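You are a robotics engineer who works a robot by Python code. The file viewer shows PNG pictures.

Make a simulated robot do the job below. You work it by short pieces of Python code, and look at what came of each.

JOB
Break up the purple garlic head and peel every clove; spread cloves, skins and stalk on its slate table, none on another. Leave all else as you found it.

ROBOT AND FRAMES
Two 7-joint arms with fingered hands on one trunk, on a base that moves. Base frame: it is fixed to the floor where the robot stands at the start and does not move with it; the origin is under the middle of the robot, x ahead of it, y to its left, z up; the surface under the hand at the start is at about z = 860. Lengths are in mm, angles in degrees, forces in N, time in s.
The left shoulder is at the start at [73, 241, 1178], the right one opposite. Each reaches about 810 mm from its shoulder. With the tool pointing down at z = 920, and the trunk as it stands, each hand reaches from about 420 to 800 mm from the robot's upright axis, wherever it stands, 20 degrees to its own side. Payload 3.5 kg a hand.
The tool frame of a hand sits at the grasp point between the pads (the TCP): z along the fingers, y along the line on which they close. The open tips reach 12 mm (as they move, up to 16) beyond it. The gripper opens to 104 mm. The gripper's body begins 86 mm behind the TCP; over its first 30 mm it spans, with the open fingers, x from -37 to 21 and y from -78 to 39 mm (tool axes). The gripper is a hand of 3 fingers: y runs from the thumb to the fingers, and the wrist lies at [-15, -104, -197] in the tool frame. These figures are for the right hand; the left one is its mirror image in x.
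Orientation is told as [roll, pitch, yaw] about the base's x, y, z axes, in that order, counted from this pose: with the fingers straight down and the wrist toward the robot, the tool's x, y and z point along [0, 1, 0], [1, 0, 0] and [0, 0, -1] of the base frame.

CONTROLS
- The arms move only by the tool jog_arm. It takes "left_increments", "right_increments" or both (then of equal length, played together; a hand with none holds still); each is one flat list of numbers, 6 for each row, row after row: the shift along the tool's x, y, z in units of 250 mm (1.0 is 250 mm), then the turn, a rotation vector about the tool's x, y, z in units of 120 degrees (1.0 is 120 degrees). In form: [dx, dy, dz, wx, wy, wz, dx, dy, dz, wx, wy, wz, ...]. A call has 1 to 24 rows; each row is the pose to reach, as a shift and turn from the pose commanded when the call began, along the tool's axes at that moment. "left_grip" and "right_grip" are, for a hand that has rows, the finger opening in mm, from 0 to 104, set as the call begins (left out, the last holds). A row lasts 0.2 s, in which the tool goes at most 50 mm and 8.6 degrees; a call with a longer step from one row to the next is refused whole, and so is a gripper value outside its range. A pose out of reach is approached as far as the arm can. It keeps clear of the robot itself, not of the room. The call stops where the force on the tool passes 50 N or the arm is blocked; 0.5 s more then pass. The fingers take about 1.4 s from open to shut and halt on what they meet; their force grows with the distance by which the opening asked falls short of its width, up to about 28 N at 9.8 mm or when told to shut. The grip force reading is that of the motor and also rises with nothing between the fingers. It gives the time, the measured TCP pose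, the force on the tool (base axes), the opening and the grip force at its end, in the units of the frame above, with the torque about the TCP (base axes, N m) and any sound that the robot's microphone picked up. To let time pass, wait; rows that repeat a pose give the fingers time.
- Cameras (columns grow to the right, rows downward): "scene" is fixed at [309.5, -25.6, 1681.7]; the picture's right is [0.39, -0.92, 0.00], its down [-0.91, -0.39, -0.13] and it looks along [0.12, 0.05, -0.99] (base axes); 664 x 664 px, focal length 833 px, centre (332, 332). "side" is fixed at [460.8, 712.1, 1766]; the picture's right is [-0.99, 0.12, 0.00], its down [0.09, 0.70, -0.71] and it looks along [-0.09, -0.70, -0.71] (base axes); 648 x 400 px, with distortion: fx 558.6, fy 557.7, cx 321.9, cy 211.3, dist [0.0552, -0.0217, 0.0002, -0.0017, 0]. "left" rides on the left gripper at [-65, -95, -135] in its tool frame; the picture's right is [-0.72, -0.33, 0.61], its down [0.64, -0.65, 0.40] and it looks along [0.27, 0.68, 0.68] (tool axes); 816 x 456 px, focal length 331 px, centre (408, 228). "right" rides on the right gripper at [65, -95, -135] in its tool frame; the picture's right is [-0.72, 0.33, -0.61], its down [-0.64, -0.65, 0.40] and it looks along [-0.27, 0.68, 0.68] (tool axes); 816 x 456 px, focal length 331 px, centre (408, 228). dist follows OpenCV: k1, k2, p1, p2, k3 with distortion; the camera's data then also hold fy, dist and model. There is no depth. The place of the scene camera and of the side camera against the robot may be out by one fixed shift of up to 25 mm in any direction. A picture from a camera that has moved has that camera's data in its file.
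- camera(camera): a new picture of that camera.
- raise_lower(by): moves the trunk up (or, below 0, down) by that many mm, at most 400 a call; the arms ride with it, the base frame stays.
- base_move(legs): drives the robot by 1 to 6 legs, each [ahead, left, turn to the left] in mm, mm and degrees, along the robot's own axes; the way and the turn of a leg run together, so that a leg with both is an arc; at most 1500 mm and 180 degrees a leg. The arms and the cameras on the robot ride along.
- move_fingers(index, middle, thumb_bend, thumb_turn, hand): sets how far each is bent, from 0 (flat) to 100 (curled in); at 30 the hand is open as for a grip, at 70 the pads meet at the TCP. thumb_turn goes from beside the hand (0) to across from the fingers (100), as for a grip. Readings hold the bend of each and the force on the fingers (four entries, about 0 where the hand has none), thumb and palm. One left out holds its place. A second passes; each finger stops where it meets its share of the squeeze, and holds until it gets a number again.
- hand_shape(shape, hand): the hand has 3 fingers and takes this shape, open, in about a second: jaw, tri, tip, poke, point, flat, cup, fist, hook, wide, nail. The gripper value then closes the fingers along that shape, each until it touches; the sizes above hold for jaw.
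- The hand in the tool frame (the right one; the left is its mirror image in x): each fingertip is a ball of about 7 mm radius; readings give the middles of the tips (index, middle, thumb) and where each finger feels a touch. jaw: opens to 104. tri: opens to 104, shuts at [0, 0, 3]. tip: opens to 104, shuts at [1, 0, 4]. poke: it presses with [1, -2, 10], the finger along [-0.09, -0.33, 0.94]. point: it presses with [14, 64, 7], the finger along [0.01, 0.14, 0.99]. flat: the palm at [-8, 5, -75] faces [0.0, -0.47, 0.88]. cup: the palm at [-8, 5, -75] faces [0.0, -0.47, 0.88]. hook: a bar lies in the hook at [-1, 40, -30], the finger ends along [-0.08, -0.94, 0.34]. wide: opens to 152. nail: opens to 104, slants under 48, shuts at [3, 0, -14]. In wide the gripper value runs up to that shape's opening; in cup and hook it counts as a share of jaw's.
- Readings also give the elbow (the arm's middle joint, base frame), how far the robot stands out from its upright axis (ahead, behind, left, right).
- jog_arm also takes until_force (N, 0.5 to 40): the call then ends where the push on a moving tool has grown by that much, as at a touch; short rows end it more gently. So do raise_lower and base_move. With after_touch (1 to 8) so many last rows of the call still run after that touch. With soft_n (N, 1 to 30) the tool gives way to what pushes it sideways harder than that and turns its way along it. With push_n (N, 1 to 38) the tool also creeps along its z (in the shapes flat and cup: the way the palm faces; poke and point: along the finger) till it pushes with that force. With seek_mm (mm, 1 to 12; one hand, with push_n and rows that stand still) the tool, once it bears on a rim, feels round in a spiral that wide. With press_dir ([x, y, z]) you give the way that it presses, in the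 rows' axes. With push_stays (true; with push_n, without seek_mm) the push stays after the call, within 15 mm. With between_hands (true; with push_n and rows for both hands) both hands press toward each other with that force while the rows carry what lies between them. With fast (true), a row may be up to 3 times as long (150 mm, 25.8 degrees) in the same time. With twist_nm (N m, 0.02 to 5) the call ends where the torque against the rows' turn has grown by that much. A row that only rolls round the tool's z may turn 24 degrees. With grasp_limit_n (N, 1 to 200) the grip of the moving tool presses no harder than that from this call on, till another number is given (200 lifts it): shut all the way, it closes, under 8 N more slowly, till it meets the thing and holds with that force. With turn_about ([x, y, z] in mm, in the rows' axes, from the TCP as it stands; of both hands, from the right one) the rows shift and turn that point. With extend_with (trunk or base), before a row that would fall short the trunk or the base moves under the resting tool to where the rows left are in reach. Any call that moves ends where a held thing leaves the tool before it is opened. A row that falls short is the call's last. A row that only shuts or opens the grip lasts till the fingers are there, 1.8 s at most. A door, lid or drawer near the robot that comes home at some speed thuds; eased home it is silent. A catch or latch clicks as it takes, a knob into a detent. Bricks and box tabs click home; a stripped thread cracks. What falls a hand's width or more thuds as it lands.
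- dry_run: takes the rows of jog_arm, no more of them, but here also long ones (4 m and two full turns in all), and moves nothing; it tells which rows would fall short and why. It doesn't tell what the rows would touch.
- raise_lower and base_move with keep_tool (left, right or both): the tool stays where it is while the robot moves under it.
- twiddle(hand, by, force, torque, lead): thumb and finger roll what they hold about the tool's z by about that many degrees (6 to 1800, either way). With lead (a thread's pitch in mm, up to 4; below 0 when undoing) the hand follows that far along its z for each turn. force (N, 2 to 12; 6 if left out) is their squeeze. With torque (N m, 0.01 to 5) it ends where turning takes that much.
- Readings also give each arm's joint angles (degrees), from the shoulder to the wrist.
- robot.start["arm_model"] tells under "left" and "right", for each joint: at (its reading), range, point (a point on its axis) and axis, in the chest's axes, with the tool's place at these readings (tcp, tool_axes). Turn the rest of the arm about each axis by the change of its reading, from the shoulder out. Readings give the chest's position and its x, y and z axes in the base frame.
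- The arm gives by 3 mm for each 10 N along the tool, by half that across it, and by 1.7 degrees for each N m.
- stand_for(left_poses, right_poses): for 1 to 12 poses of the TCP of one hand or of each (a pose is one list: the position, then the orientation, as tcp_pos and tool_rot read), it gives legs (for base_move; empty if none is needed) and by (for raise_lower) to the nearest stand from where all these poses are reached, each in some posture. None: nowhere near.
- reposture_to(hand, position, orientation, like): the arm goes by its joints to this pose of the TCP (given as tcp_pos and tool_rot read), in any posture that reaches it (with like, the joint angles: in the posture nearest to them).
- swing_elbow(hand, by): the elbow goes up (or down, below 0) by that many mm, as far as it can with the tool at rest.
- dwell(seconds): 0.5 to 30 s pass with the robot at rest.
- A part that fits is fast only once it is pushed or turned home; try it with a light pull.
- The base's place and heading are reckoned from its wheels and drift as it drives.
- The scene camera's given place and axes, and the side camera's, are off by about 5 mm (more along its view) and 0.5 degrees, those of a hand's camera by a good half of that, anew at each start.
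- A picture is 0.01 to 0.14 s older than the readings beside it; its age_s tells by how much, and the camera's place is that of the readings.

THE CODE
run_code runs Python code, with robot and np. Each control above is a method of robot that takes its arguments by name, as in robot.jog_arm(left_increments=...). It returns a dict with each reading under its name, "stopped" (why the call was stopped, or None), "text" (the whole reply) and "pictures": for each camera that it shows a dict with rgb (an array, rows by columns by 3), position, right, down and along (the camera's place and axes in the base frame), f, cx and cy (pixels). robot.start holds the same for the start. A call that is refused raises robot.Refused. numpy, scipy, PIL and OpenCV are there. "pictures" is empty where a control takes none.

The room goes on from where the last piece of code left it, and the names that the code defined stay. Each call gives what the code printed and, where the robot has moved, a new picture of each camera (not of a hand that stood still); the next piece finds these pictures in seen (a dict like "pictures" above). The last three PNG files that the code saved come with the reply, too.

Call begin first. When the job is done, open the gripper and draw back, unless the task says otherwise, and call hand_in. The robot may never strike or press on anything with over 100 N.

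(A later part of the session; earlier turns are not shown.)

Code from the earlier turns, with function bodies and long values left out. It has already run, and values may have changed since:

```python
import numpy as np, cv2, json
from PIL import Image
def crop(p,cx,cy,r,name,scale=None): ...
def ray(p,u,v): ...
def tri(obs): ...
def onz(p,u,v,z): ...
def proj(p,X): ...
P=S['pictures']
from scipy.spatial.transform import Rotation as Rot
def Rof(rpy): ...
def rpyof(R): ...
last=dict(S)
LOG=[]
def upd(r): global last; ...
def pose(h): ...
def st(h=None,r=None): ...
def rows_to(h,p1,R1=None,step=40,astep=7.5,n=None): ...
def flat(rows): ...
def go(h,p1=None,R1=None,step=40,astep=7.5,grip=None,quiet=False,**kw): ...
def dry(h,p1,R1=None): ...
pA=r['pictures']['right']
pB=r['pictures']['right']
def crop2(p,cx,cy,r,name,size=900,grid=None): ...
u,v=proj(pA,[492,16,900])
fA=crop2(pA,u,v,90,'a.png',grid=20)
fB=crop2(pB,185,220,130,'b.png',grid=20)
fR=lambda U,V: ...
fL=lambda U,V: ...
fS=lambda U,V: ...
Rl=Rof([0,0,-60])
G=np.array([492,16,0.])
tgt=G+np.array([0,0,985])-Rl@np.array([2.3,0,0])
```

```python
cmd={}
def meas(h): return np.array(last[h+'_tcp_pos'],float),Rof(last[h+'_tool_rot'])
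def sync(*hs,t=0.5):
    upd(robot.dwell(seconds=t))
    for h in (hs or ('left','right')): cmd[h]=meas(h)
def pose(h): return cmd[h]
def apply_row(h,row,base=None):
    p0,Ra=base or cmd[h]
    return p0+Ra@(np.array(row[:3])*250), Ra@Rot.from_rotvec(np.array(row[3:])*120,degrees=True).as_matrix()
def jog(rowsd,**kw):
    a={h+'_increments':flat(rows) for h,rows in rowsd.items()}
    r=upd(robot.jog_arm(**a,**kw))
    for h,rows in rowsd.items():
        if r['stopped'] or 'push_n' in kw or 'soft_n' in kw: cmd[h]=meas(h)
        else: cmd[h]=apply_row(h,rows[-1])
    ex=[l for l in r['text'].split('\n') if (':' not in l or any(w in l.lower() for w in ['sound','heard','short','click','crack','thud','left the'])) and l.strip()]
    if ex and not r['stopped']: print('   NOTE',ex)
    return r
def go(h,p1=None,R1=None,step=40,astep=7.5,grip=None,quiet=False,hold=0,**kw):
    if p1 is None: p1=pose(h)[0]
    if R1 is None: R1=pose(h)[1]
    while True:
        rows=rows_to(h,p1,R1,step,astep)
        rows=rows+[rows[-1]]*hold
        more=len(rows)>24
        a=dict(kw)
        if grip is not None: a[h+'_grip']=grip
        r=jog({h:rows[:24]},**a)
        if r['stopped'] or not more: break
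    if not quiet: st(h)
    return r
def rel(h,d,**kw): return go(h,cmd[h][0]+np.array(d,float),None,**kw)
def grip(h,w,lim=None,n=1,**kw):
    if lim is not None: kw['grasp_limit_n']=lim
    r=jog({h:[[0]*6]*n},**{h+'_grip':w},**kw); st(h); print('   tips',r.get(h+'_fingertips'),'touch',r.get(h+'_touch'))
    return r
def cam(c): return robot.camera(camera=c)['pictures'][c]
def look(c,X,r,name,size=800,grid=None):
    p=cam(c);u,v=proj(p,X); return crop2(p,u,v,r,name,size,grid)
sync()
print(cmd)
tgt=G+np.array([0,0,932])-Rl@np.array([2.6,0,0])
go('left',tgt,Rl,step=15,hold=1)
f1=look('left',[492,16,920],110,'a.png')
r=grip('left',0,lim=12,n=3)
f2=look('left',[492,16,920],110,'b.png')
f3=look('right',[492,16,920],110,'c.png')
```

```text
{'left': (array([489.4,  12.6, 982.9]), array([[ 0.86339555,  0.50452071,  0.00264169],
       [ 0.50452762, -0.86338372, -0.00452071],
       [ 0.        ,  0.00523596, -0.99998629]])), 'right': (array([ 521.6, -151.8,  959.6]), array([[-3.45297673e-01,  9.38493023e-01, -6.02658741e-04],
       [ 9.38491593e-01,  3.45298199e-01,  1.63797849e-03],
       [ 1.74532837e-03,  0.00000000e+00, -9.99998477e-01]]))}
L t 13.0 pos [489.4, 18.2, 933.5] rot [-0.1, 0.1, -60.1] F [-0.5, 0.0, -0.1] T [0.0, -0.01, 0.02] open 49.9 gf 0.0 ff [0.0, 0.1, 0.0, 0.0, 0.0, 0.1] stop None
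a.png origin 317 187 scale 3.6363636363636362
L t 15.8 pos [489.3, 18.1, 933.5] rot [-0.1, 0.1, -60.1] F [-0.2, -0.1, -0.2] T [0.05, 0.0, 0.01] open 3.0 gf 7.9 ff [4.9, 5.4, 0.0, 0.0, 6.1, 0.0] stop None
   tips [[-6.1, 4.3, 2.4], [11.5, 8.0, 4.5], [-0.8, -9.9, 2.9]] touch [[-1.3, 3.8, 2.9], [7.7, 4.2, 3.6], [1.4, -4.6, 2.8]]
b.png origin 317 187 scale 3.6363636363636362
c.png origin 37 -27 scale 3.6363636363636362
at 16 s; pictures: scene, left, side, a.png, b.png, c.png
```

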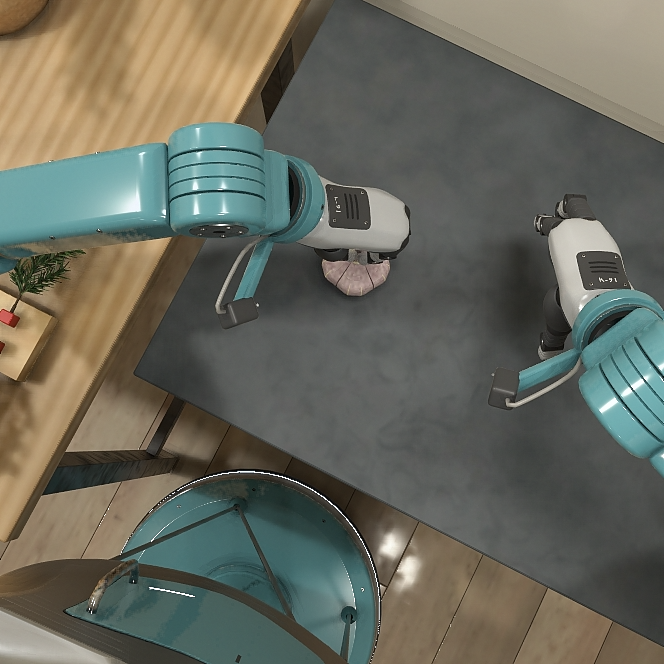

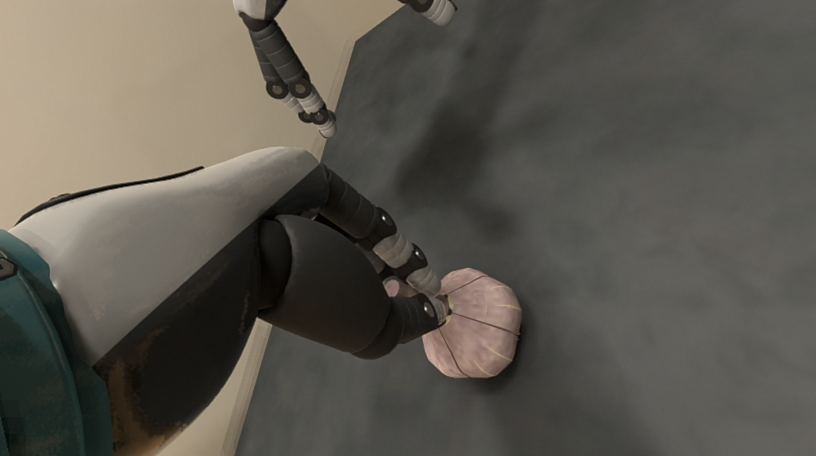

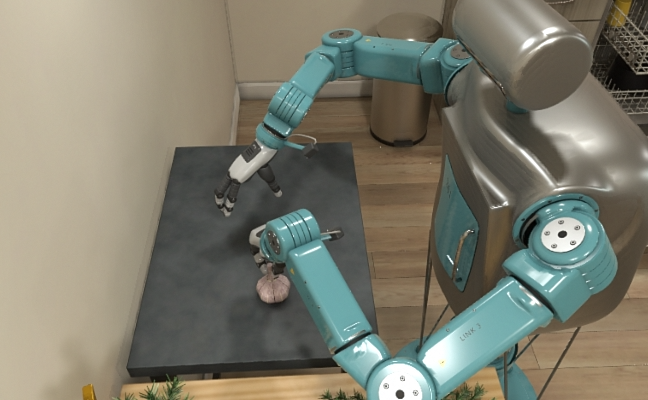

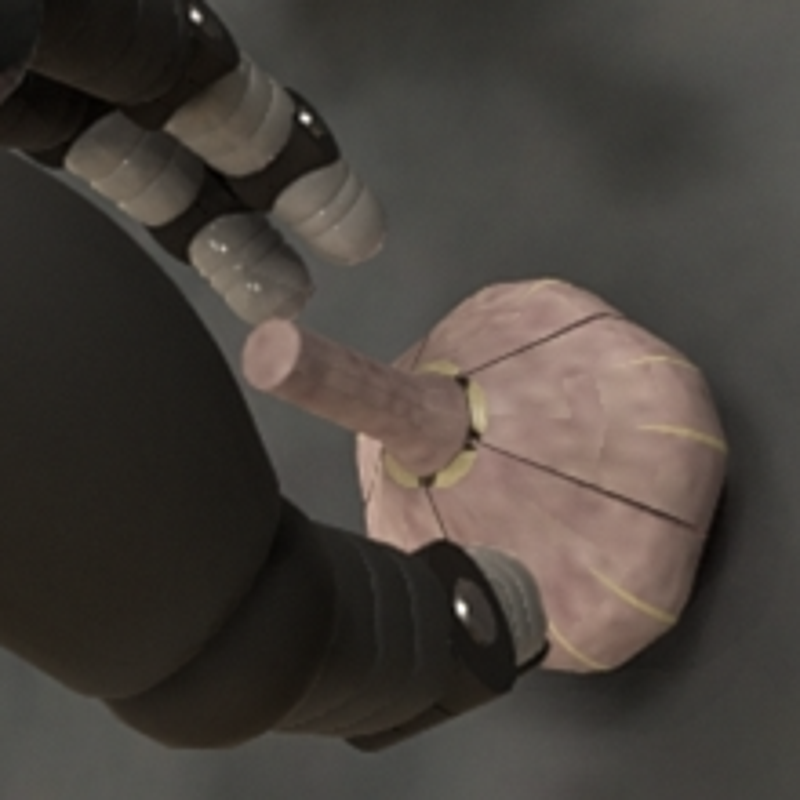

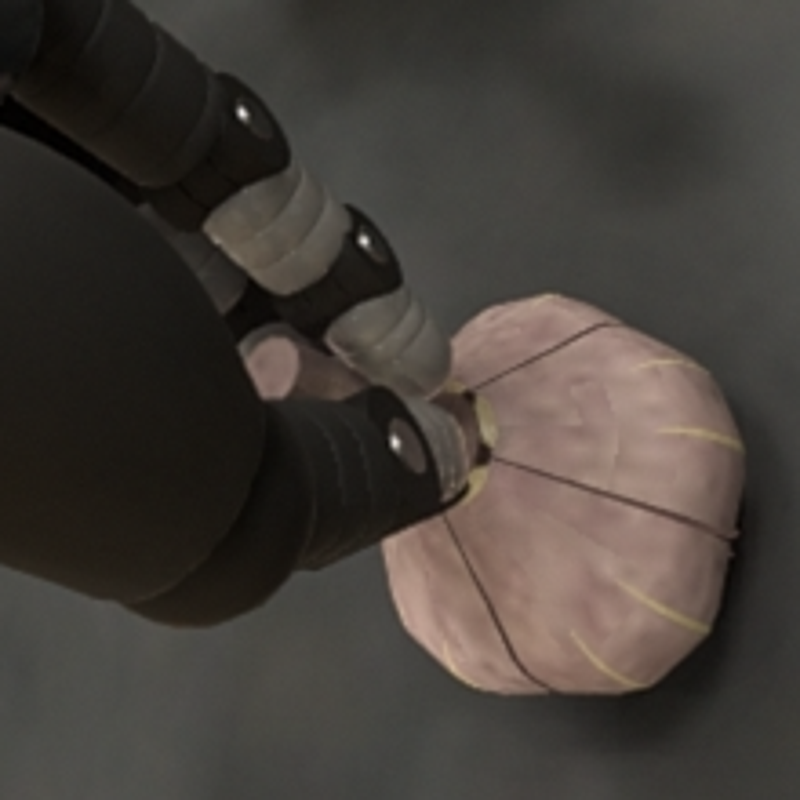

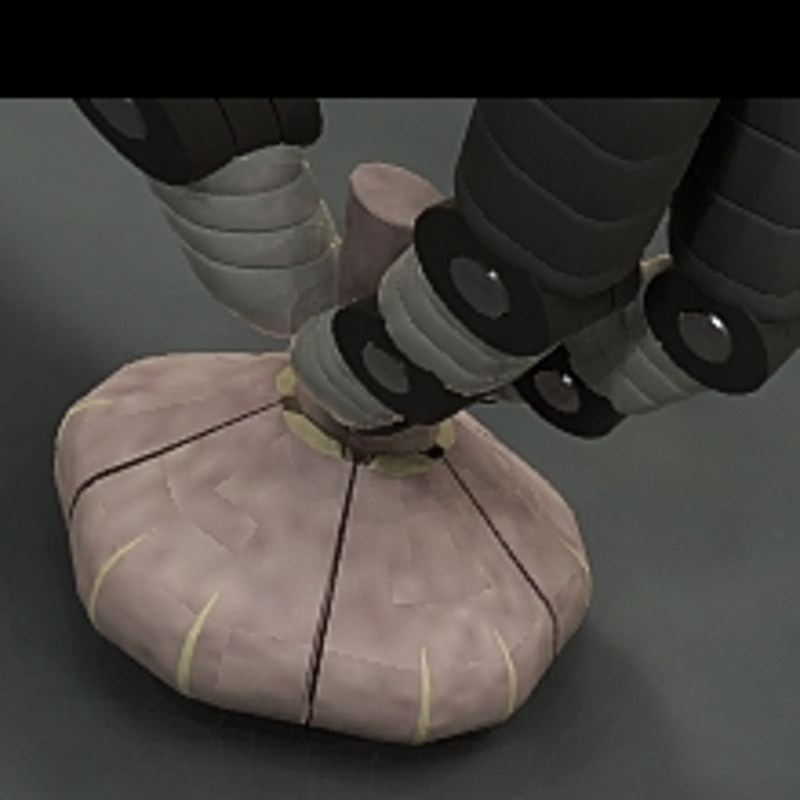

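```python
upd(robot.dwell(seconds=2)); F0=last['left_wrist_force']; print(F0)
grip('left',0,lim=20,n=2)
rel('left',[0,0,30],step=8)
upd(robot.dwell(seconds=2)); print(last['left_wrist_force'])
rel('left',[0,-20,70],step=15)
CAM={'right':(np.array([65,-95,-135.]),np.array([[-0.72,0.33,-0.61],[-0.64,-0.65,0.40],[-0.27,0.68,0.68]])),
     'left':(np.array([-65,-95,-135.]),np.array([[-0.72,-0.33,0.61],[0.64,-0.65,0.40],[0.27,0.68,0.68]]))}
def vcam(h,p,rpy):
    R=Rof(rpy) if np.shape(rpy)==(3,) else rpy
    o,A=CAM[h]; return dict(position=np.array(p)+R@o,right=R@A[0],down=R@A[1],along=R@A[2],f=330.9,cx=408,cy=228)
X=np.array([490,-2,985.])
for p,rpy in [([560,-50,930],[0,-40,40]),([570,-40,920],[0,-45,45]),([560,-20,915],[0,-45,50])]:
    c=vcam('right',p,rpy); print(c['position'].round(),proj(c,X).round(),np.linalg.norm(c['position']-X)); dry('right',p,rpy)
```

```text
[0.3, 0.2, 0.6]
L t 18.4 pos [489.3, 18.1, 933.5] rot [-0.1, 0.1, -60.1] F [0.9, 0.0, 0.2] T [0.0, 0.0, -0.02] open 2.0 gf 13.9 ff [6.7, 8.7, 0.0, 0.0, 10.3, 0.0] stop None
   tips [[-5.2, 3.9, 2.7], [11.8, 7.1, 4.1], [0.5, -8.5, 2.1]] touch [[-1.3, 2.0, 3.4], [8.9, 4.1, 4.1], [2.3, -3.6, 2.9]]
L t 19.6 pos [491.5, 16.7, 962.9] rot [-0.1, 0.0, -60.1] F [0.1, 0.7, -0.5] T [0.02, 0.02, 0.03] open 1.4 gf 19.8 ff [11.1, 17.1, 0.0, 0.0, 16.5, 0.0] stop None
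[0.0, -0.3, -0.3]
L t 23.0 pos [489.7, -3.4, 1034.1] rot [-0.1, 0.1, -60.1] F [0.1, -0.2, -0.3] T [0.02, 0.0, 0.0] open 0.3 gf 20.4 ff [0.1, 14.1, 0.0, 0.0, 24.2, 0.0] stop None
[ 396. -103.  972.] [349.  89.] 138.3841590742998
right [560, -50, 930] every row is in reach
right fingertips at the last pose, as now bent (base frame): [[592.0, -15.0, 963.0], [604.0, -27.0, 963.0], [526.0, -78.0, 889.0]]
[ 409. -109.  948.] [367.  60.] 139.14031304560268
right [570, -40, 920] every row is in reach
right fingertips at the last pose, as now bent (base frame): [[597.0, -4.0, 956.0], [610.0, -15.0, 957.0], [541.0, -68.0, 875.0]]
[ 406. -103.  943.] [412.  86.] 137.88987718589593
right [560, -20, 915] every row is in reach
right fingertips at the last pose, as now bent (base frame): [[583.0, 18.0, 951.0], [597.0, 8.0, 951.0], [534.0, -50.0, 870.0]]
at 23 s; pictures: scene, left, side
```

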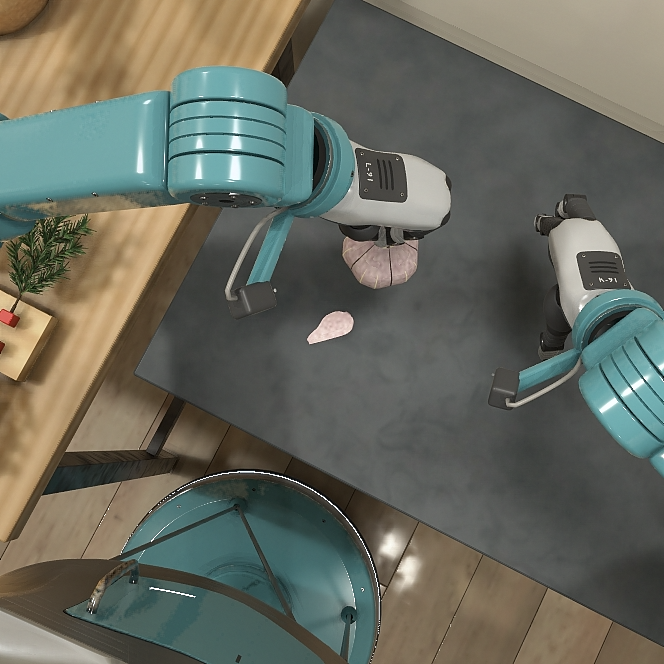

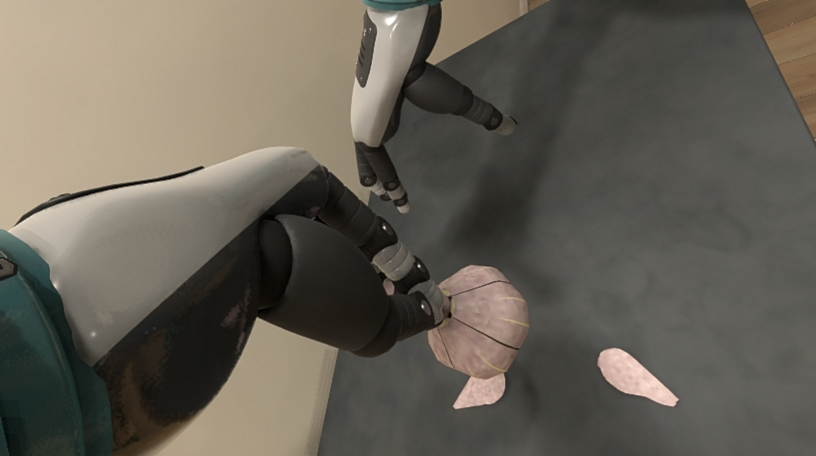

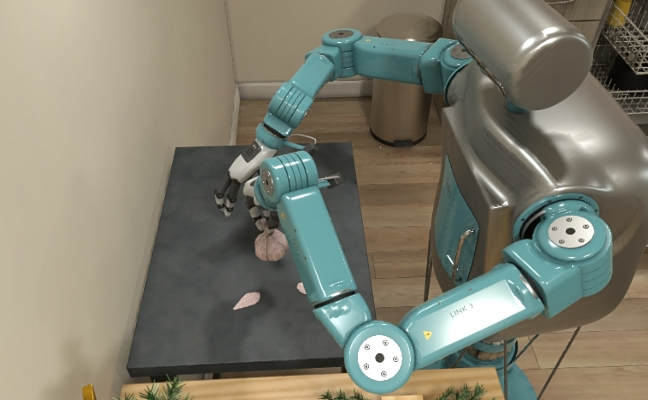

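```python
pl=seen['left']
f1=crop2(pl,560,340,140,'a.png',grid=20)
grip('left',0,lim=14,n=1)
go('right',[540,-120,950],[0,-35,35],grip=40)
f3=look('right',[490,-3,990],120,'c.png')
print(onz(pl,638,376,861),onz(pl,480,393,861))
```

```text
a.png origin 420 200 scale 3.2142857142857144
L t 23.8 pos [489.8, -3.3, 1033.9] rot [-0.1, 0.1, -60.1] F [-0.7, 0.0, -1.0] T [0.0, 0.02, 0.0] open 0.3 gf 14.8 ff [0.1, 10.1, 0.0, 0.0, 18.3, 0.0] stop None
   tips [[-6.2, -4.1, 0.9], [11.0, 9.2, 5.8], [0.6, -7.1, 2.6]] touch [None, [8.1, 7.0, 5.3], [-1.5, -2.4, 2.4]]
R t 25.6 pos [540.8, -117.5, 949.3] rot [-0.3, -34.8, 35.1] F [-0.1, -0.6, 0.1] T [-0.01, -0.02, -0.01] open 40.9 gf 0.1 ff [0.0, 0.0, 0.0, 0.0, 0.0, 0.0] stop None
c.png origin 148 -60 scale 3.3333333333333335
[417.41117639  20.06000595 861.        ] [543.23855358  37.25975325 861.        ]
at 26 s; pictures: scene, right, side, a.png, c.png
```

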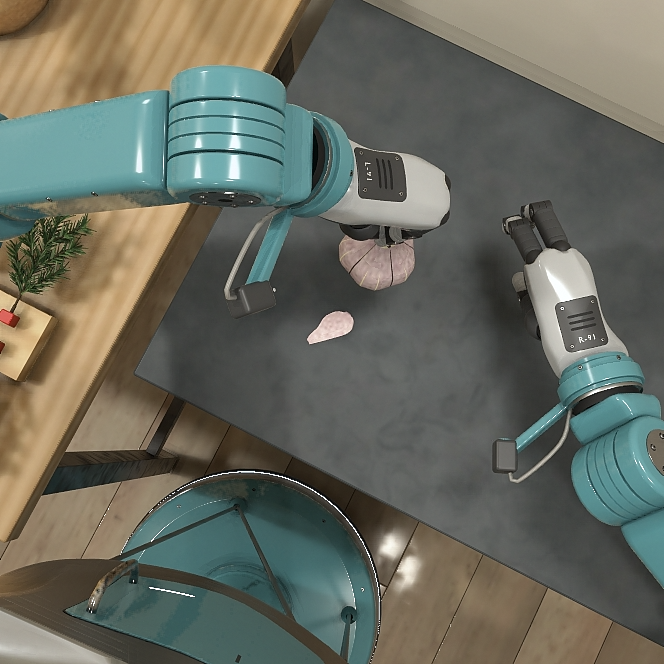

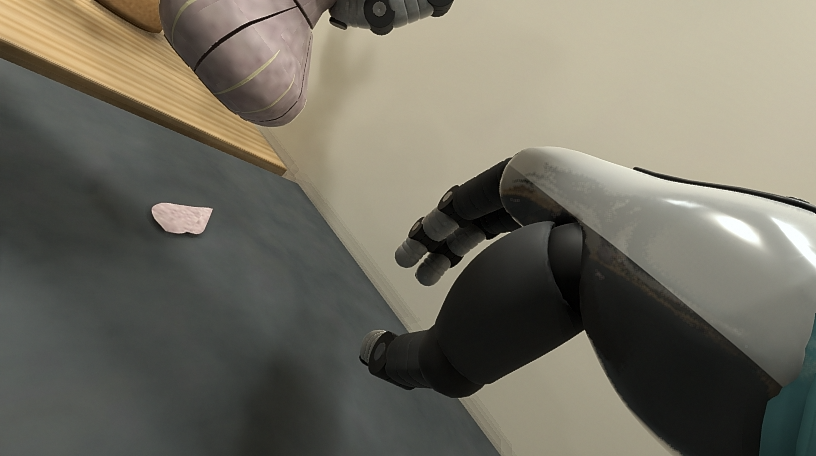

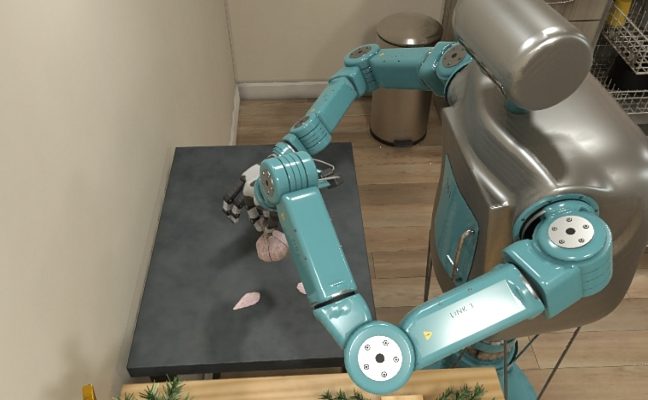

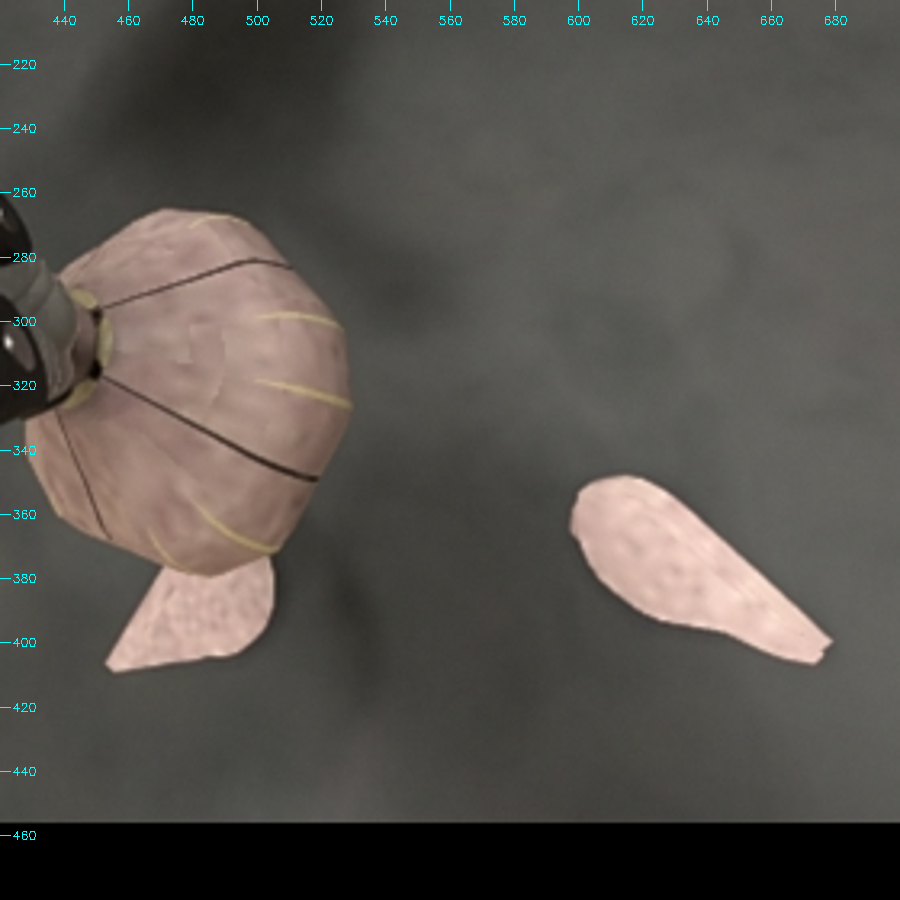

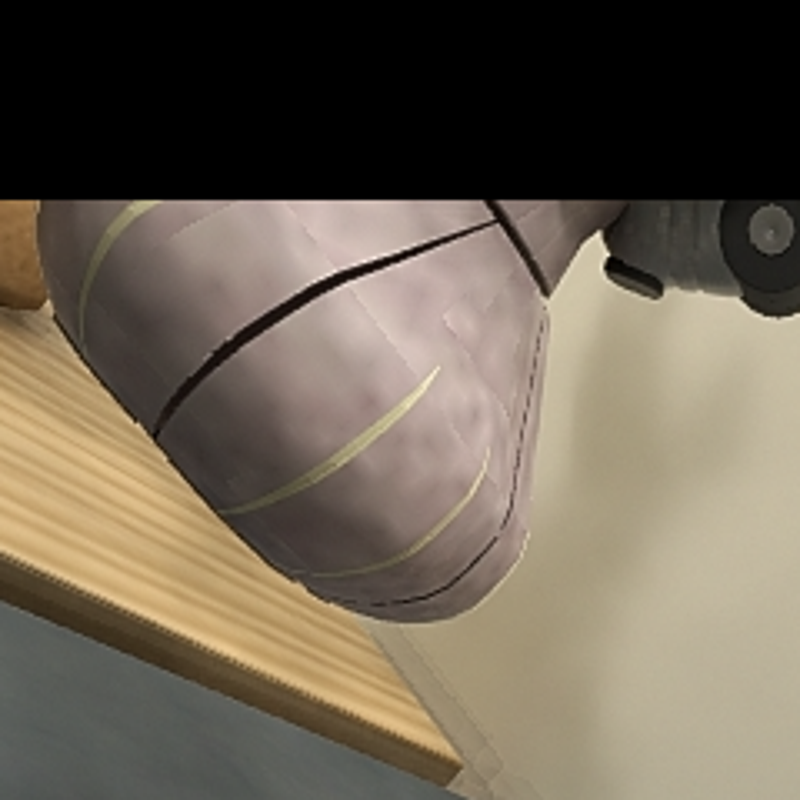

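```python
go('right',[520,-200,960],[0,0,25],grip=90)
go('left',[492,-60,965],None,step=15)
f3=look('right',[490,-60,930],100,'c.png')
r=go('left',[492,-60,925],None,step=3,until_force=1.5)
f4=look('right',[490,-60,900],100,'b.png')
```

```text
R t 27.1 pos [519.9, -199.2, 960.3] rot [-0.3, 0.4, 24.9] F [-0.3, 0.2, -0.5] T [-0.03, -0.01, -0.04] open 88.7 gf 0.0 ff [0.0, 0.0, 0.0, 0.0, 0.1, 0.0] stop None
L t 28.8 pos [491.7, -60.1, 966.5] rot [-0.1, 0.1, -60.1] F [-0.9, -0.7, 0.0] T [0.01, 0.0, 0.0] open 0.3 gf 14.0 ff [0.0, 9.4, 0.0, 0.1, 0.0, 0.0] stop None
c.png origin 100 6 scale 4.0
L t 31.9 pos [491.8, -59.0, 935.1] rot [-0.1, 0.1, -60.1] F [0.2, -0.3, 0.2] T [0.0, -0.03, 0.0] open 0.3 gf 13.4 ff [0.1, 9.8, 0.0, 0.1, 18.0, 0.0] stop stopped in row 13 (left hand): the force on the tool changed by as much as was asked; the commanded pose now lies on the row's line, as far along as the tool got
b.png origin 91 38 scale 4.0
at 32 s; pictures: scene, right, left, side, c.png, b.png
```

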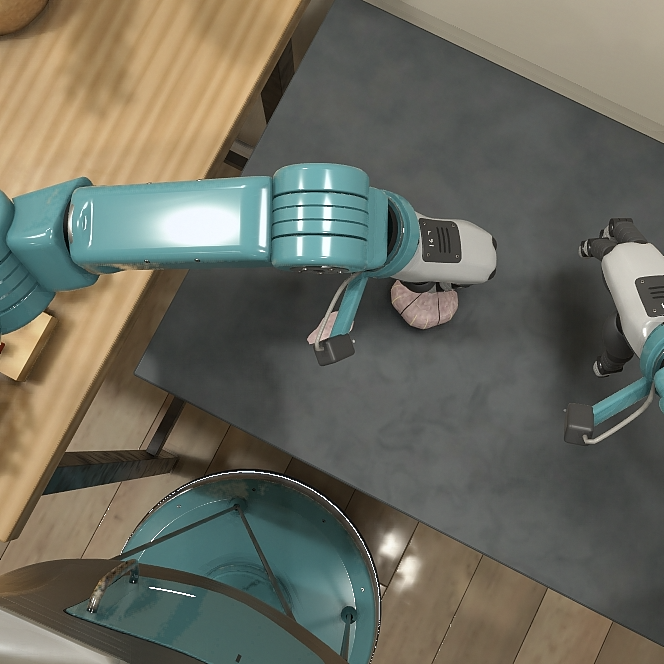

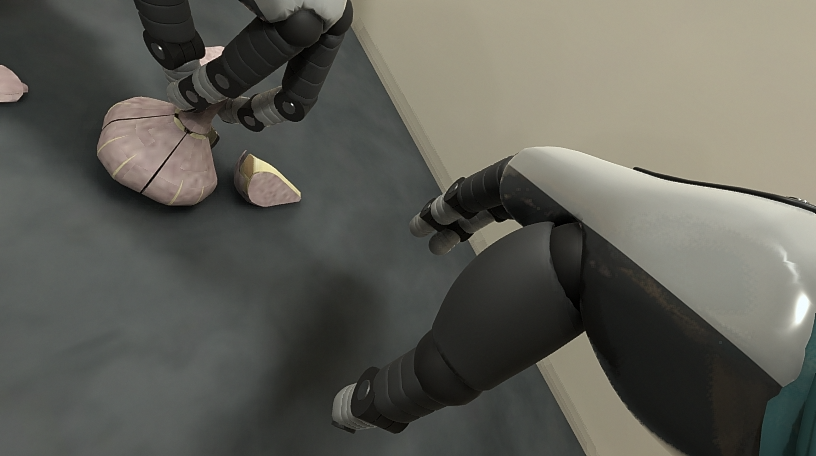

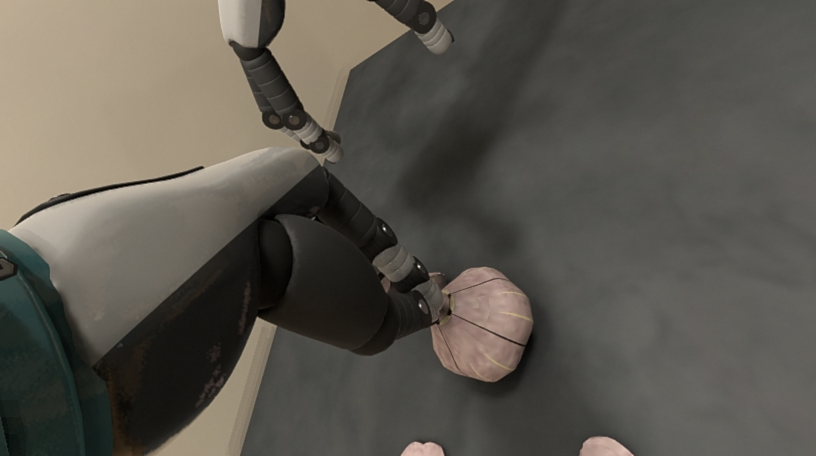

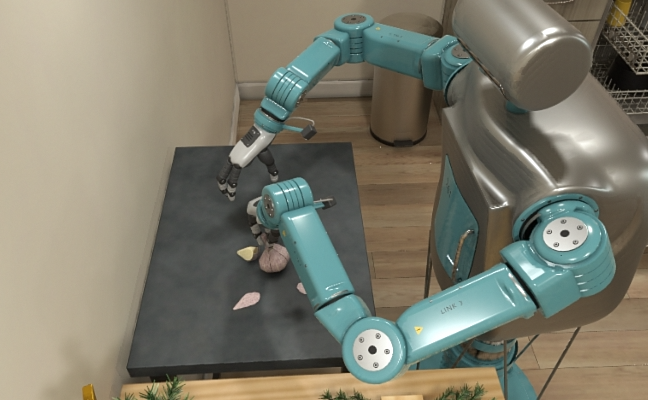

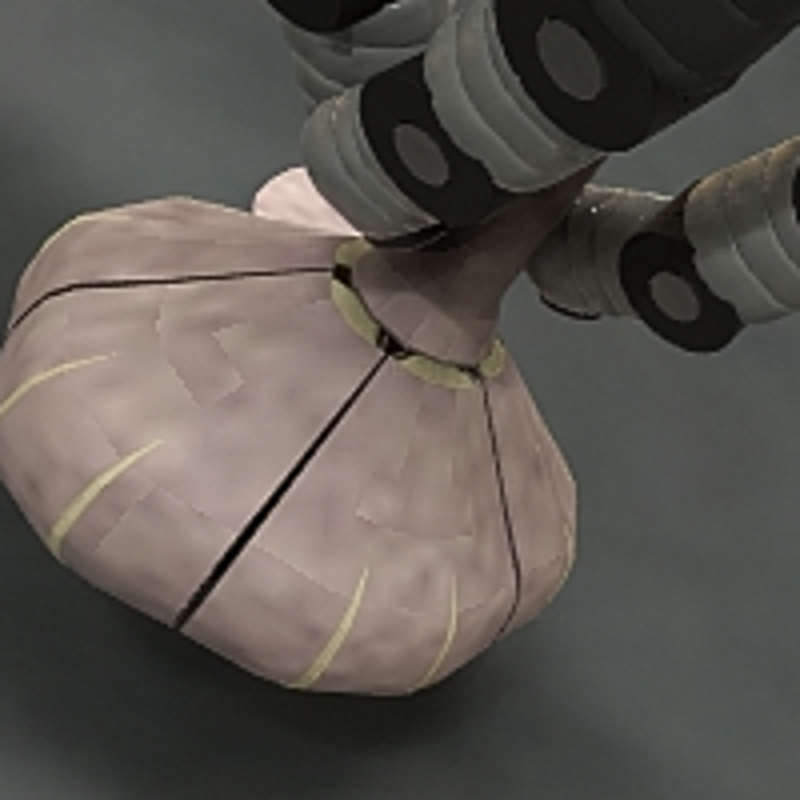

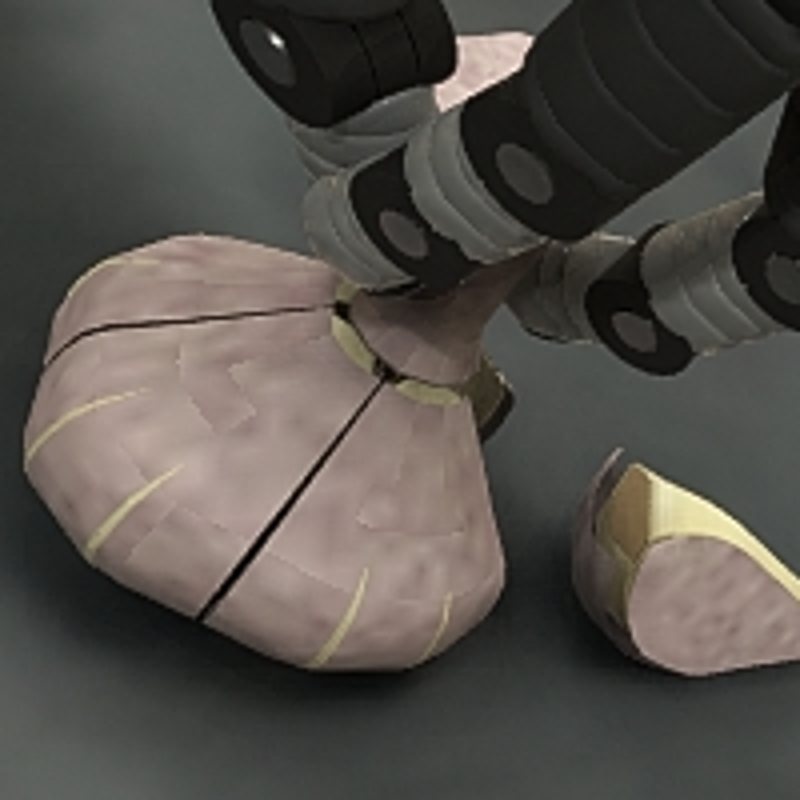

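```python
pr=seen['right']; ps=seen['side']
f1=crop2(pr,265,178,50,'a.png',grid=10)
f2=crop2(ps,262,265,50,'b.png',grid=10)
print(tri([(pr,268,180),(ps,247,253)]))
print(LOG[-1]['text'])
```

```text
a.png origin 215 128 scale 9.0
b.png origin 212 215 scale 9.0
(array([530.5, -82.3, 868.5]), [8.1, 8.1])
t: 31.9
left_tcp_pos: [491.8, -59.0, 935.1]
left_tool_rot: [-0.1, 0.1, -60.1]
left_wrist_force: [0.2, -0.3, 0.2]
left_ft_torque: [0.0, -0.03, 0.0]
left_opening: 0.3
left_grip_force: 13.4
left_shape: jaw
left_bend: [73.0, 66.0, 70.0, 100.0]
left_finger forces: [0.1, 9.8, 0.0, 0.1, 18.0, 0.0]
left_fingertips: [[-4.2, -4.6, 0.7], [10.7, 9.7, 6.1], [3.8, -7.0, 2.3]]
left_touch: [-, [9.5, 6.3, 5.1], [1.0, -3.9, 1.4]]
left_joint angles: [69.7, 12.3, -62.2, 95.3, 55.3, -74.8, 10.1]
left_elbow: [342.4, 280.4, 1046.9]
right_tcp_pos: [519.9, -198.9, 959.8]
right_tool_rot: [-0.3, 0.3, 24.8]
right_wrist_force: [0.1, -0.5, -0.2]
right_ft_torque: [0.01, 0.03, 0.03]
right_opening: 88.7
right_grip_force: 0.0
right_shape: jaw
right_bend: [35.0, 36.0, 36.0, 98.0]
right_finger forces: [0.0, 0.0, 0.0, 0.0, 0.0, 0.0]
right_fingertips: [[6.2, 51.9, 4.4], [-11.3, 51.3, 4.5], [0.5, -53.0, 3.7]]
right_joint angles: [85.9, 56.4, -78.6, 115.2, 62.3, -63.6, 37.6]
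right_elbow: [261.2, -477.1, 1144.7]
left joints allow a turn about the tool's z of: [90.0, -130.0]
trunk travel left (down, up): [-275.0, 479.0]
robot x, y, heading: [1.0, 0.6, 0.2]
stands out: [596.0, 240.0, 346.0, 544.0]
chest position: [54.1, 0.1, 1181.0]
chest axes: [[0.989, 0.0, -0.1481], [0.0, 1.0, 0.0], [0.1481, 0.0, 0.989]]
heard: pop, pop
stopped in row 13 (left hand): the force on the tool changed by as much as was asked; the commanded pose now lies on the row's line, as far along as the tool got
at 32 s; pictures: a.png, b.png
```

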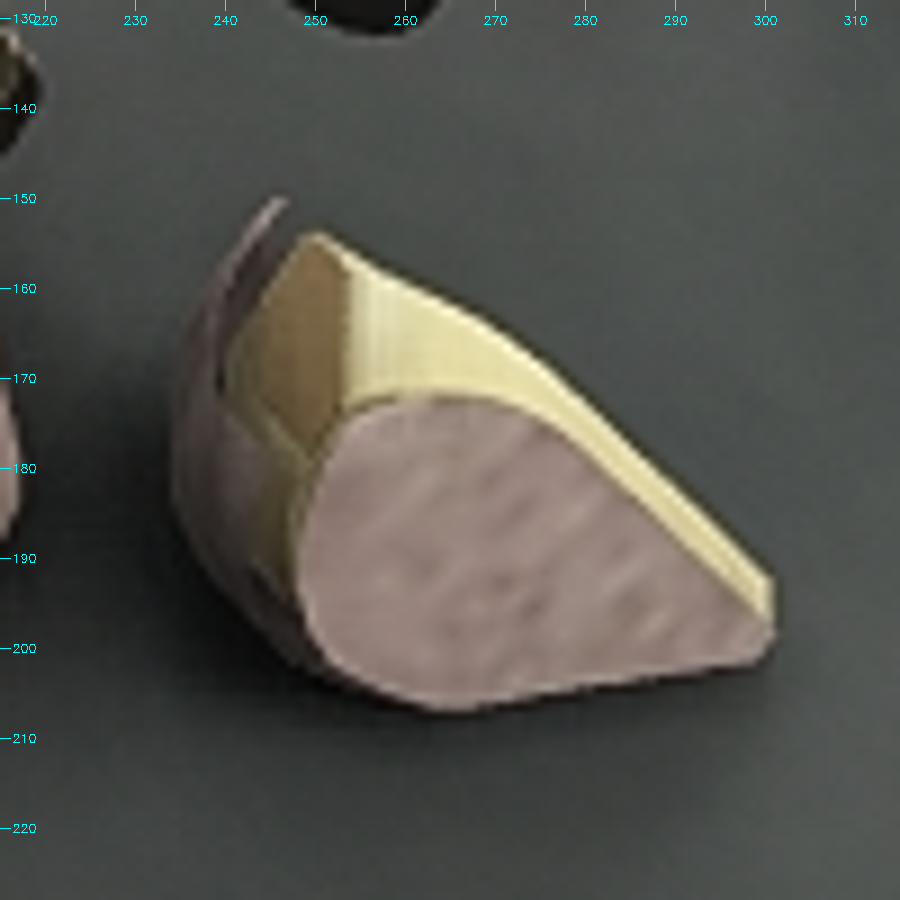

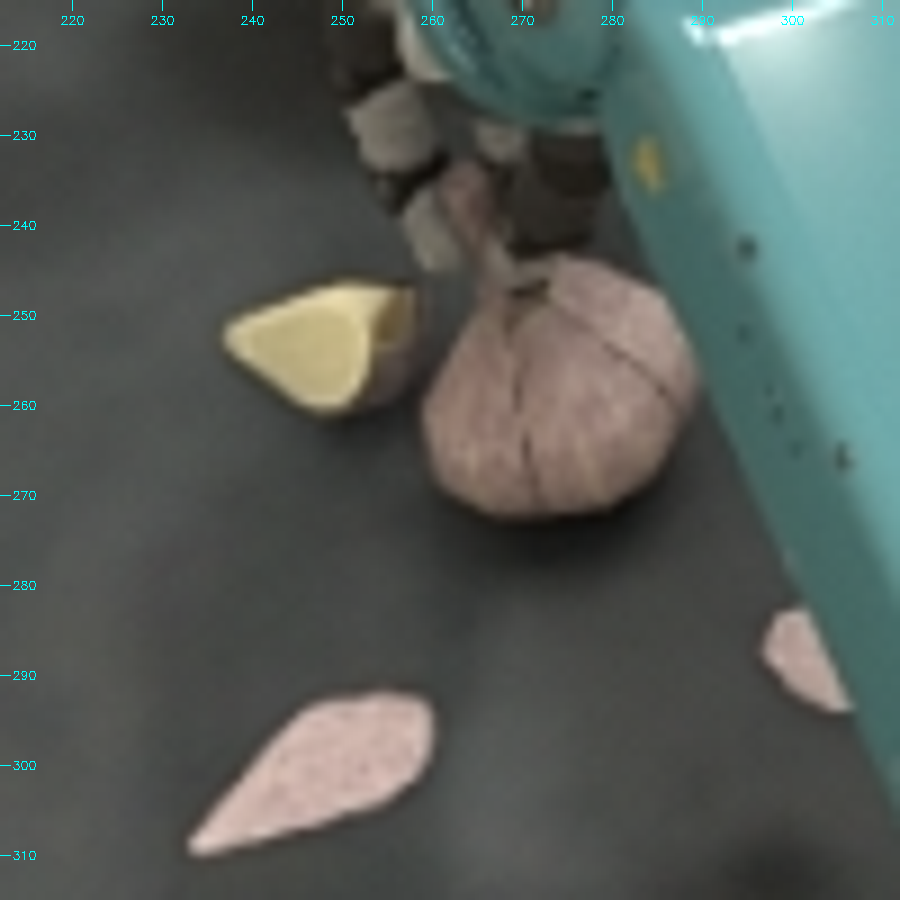

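```python
for l in LOG:
    if 'heard' in l['text']: print(l['t'],[x for x in l['text'].split('\n') if 'heard' in x], l.get('heard'))
def jog(rowsd,**kw):
    a={h+'_increments':flat(rows) for h,rows in rowsd.items()}
    r=upd(robot.jog_arm(**a,**kw))
    for h,rows in rowsd.items():
        if r['stopped'] or 'push_n' in kw or 'soft_n' in kw: cmd[h]=meas(h)
        else: cmd[h]=apply_row(h,rows[-1])
    return r
def upd(r):
    global last
    last={**{k:v for k,v in last.items() if not k.endswith('_touch') and k!='heard'},**{k:v for k,v in r.items() if k!='pictures'}}
    LOG.append({k:v for k,v in r.items() if k!='pictures'})
    ex=[l for l in r['text'].split('\n') if (':' not in l or any(w in l.lower() for w in ['sound','heard','short','click','crack','thud','left the'])) and l.strip()]
    if ex: print('   NOTE',r.get('t'),ex)
    return r
grip('left',30,n=3)
rel('left',[0,0,70],step=15)
go('left',[480,90,1040],[0,0,-45])
```

```text
31.9 ['heard: pop, pop'] pop, pop
L t 33.9 pos [491.9, -59.1, 935.6] rot [-0.1, 0.1, -60.1] F [0.6, -0.7, 0.7] T [0.0, 0.0, -0.03] open 29.6 gf 0.0 ff [0.1, 0.0, 0.0, 0.0, 0.0, 0.0] stop None
   tips [[-6.0, 22.7, 3.5], [10.6, 22.0, 4.7], [0.0, -22.7, 2.8]] touch None
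L t 35.4 pos [491.9, -58.3, 1005.0] rot [-0.1, 0.1, -60.1] F [0.3, 0.1, 0.0] T [0.01, 0.03, -0.01] open 29.6 gf 0.0 ff [0.0, 0.1, 0.1, 0.0, 0.1, 0.0] stop None
L t 36.7 pos [483.1, 89.3, 1039.7] rot [0.2, -0.5, -44.8] F [1.0, 0.4, -0.7] T [0.0, 0.01, 0.0] open 29.6 gf 0.1 ff [0.0, 0.1, 0.0, 0.0, 0.0, 0.0] stop None
at 37 s; pictures: scene, left, side
```

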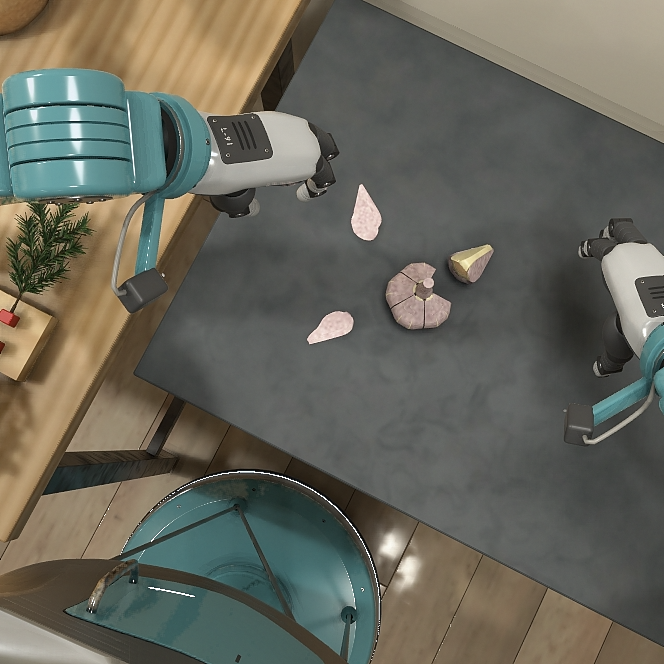

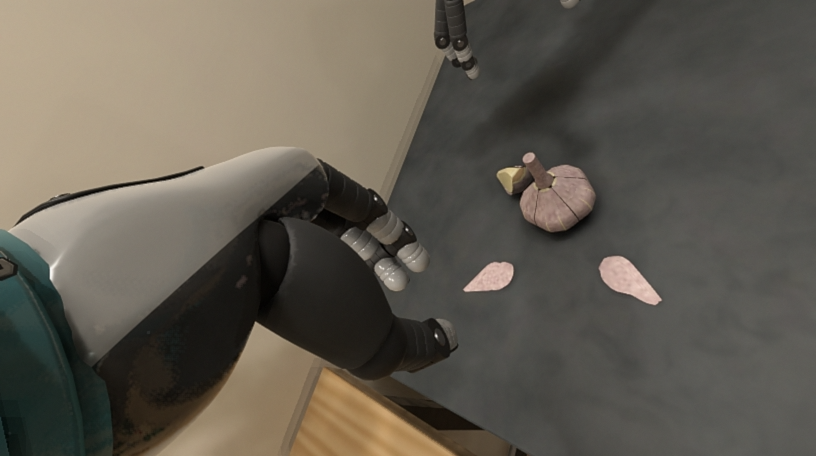

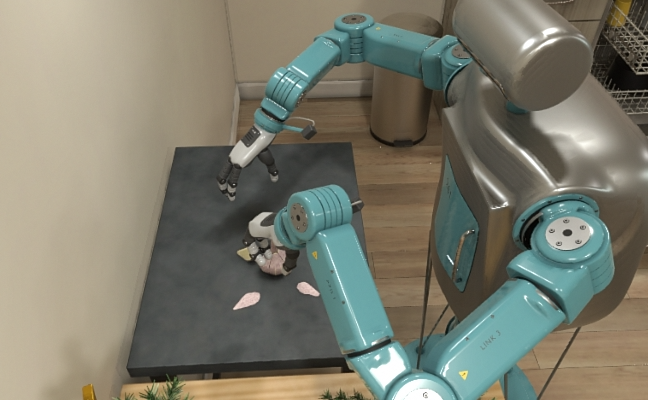

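```python
C1=np.array([530,-88,873.])
go('right',[560,-165,930],[0,0,20],grip=30)
go('right',[590,-135,895],[0,-15,30])
sync('right')
fa=look('right',C1+[-10,10,0],110,'a.png',grid=20)
go('right',[600,-140,930],[0,-15,50])
go('right',[600,-45,930],[0,-10,75])
go('right',[600,-40,895],[0,-15,80])
sync('right')
fb=look('right',C1+[-10,10,0],110,'b.png',grid=20)
```

```text
R t 37.7 pos [560.3, -165.2, 929.9] rot [-0.1, 0.4, 19.8] F [-0.2, 0.0, 0.1] T [0.01, -0.04, 0.0] open 41.4 gf 0.0 ff [0.0, 0.0, 0.0, 0.0, 0.0, 0.0] stop None
R t 38.9 pos [591.3, -135.6, 892.7] rot [-0.2, -14.7, 30.0] F [-0.5, 0.6, 0.1] T [0.01, 0.02, -0.01] open 27.9 gf 0.1 ff [0.1, 0.0, 0.0, 0.0, 0.0, 0.1] stop None
a.png origin 91 138 scale 3.6363636363636362
R t 40.4 pos [598.1, -140.3, 931.5] rot [-0.1, -14.9, 49.9] F [-0.7, 0.3, -0.3] T [0.0, -0.01, 0.0] open 28.1 gf 0.0 ff [0.0, 0.1, 0.0, 0.0, 0.0, 0.0] stop None
R t 41.6 pos [597.3, -43.5, 927.9] rot [-0.1, -9.7, 74.8] F [0.5, -1.0, 0.2] T [0.02, -0.01, 0.01] open 28.1 gf 0.2 ff [0.1, 0.0, 0.0, 0.0, 0.1, 0.0] stop None
R t 42.4 pos [600.1, -40.4, 894.0] rot [-0.3, -14.9, 79.8] F [-0.3, -0.4, -0.2] T [0.0, -0.01, 0.02] open 28.1 gf 0.1 ff [0.0, 0.0, 0.0, 0.0, 0.1, 0.1] stop None
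b.png origin 88 192 scale 3.6363636363636362
at 43 s; pictures: scene, right, side, a.png, b.png
```

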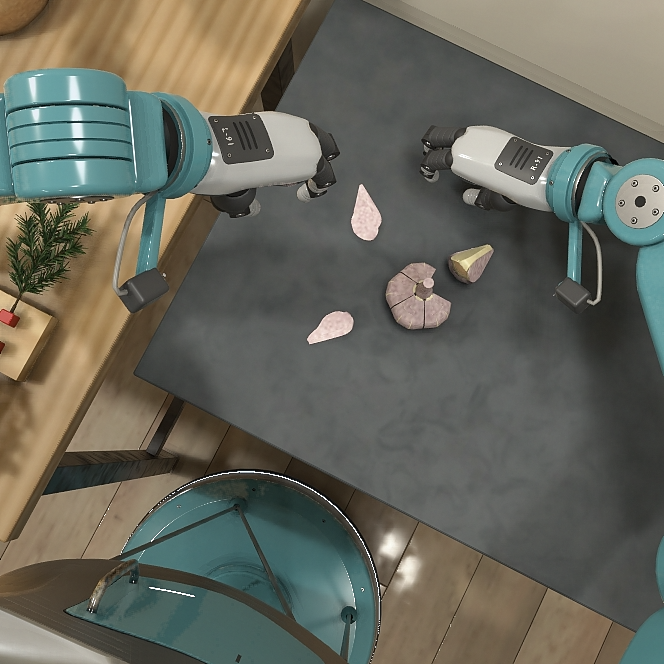

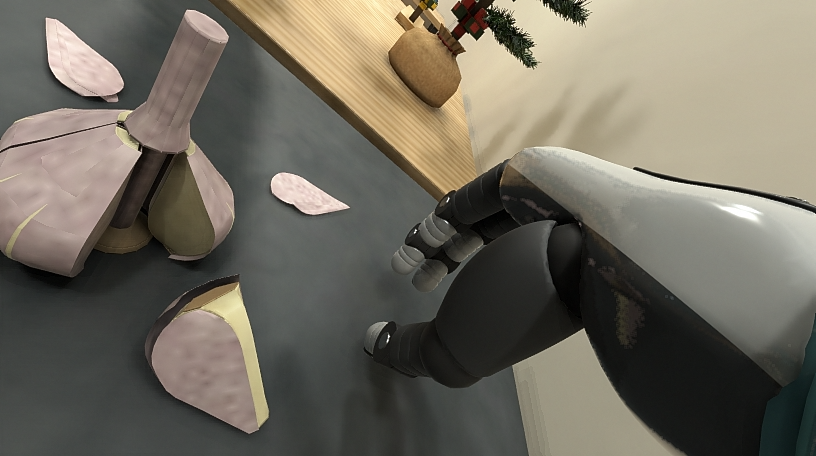

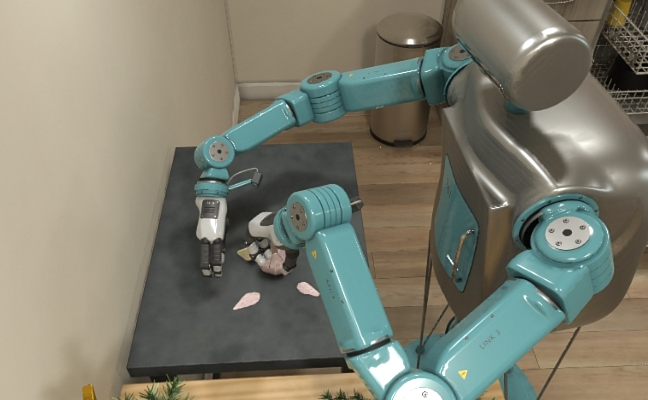

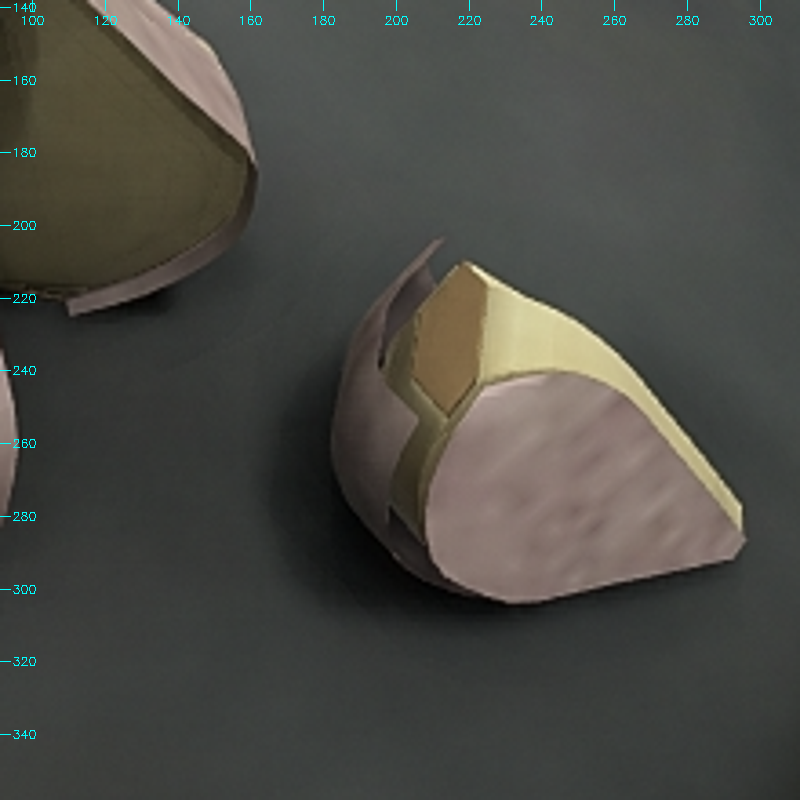

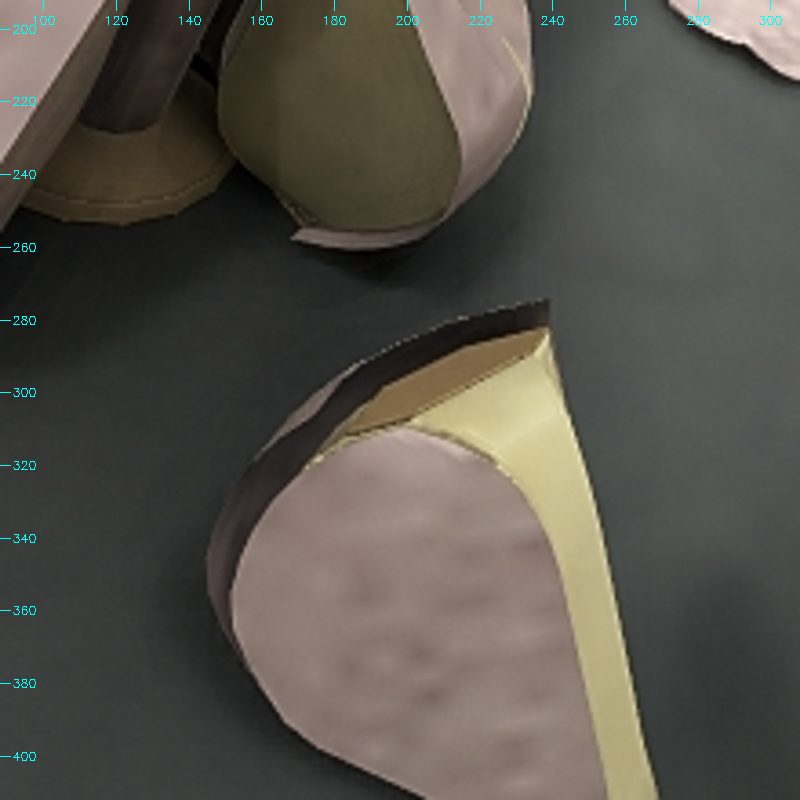

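```python
pr=seen['right']
f1=crop2(pr,85,60,55,'a.png',grid=10)
f2=crop2(pr,150,190,95,'b.png',grid=20)
f3=crop2(pr,310,195,50,'c.png',grid=10)
```

```text
a.png origin 30 5 scale 8.181818181818182
b.png origin 55 95 scale 4.7368421052631575
c.png origin 260 145 scale 9.0
at 43 s; pictures: a.png, b.png, c.png
```

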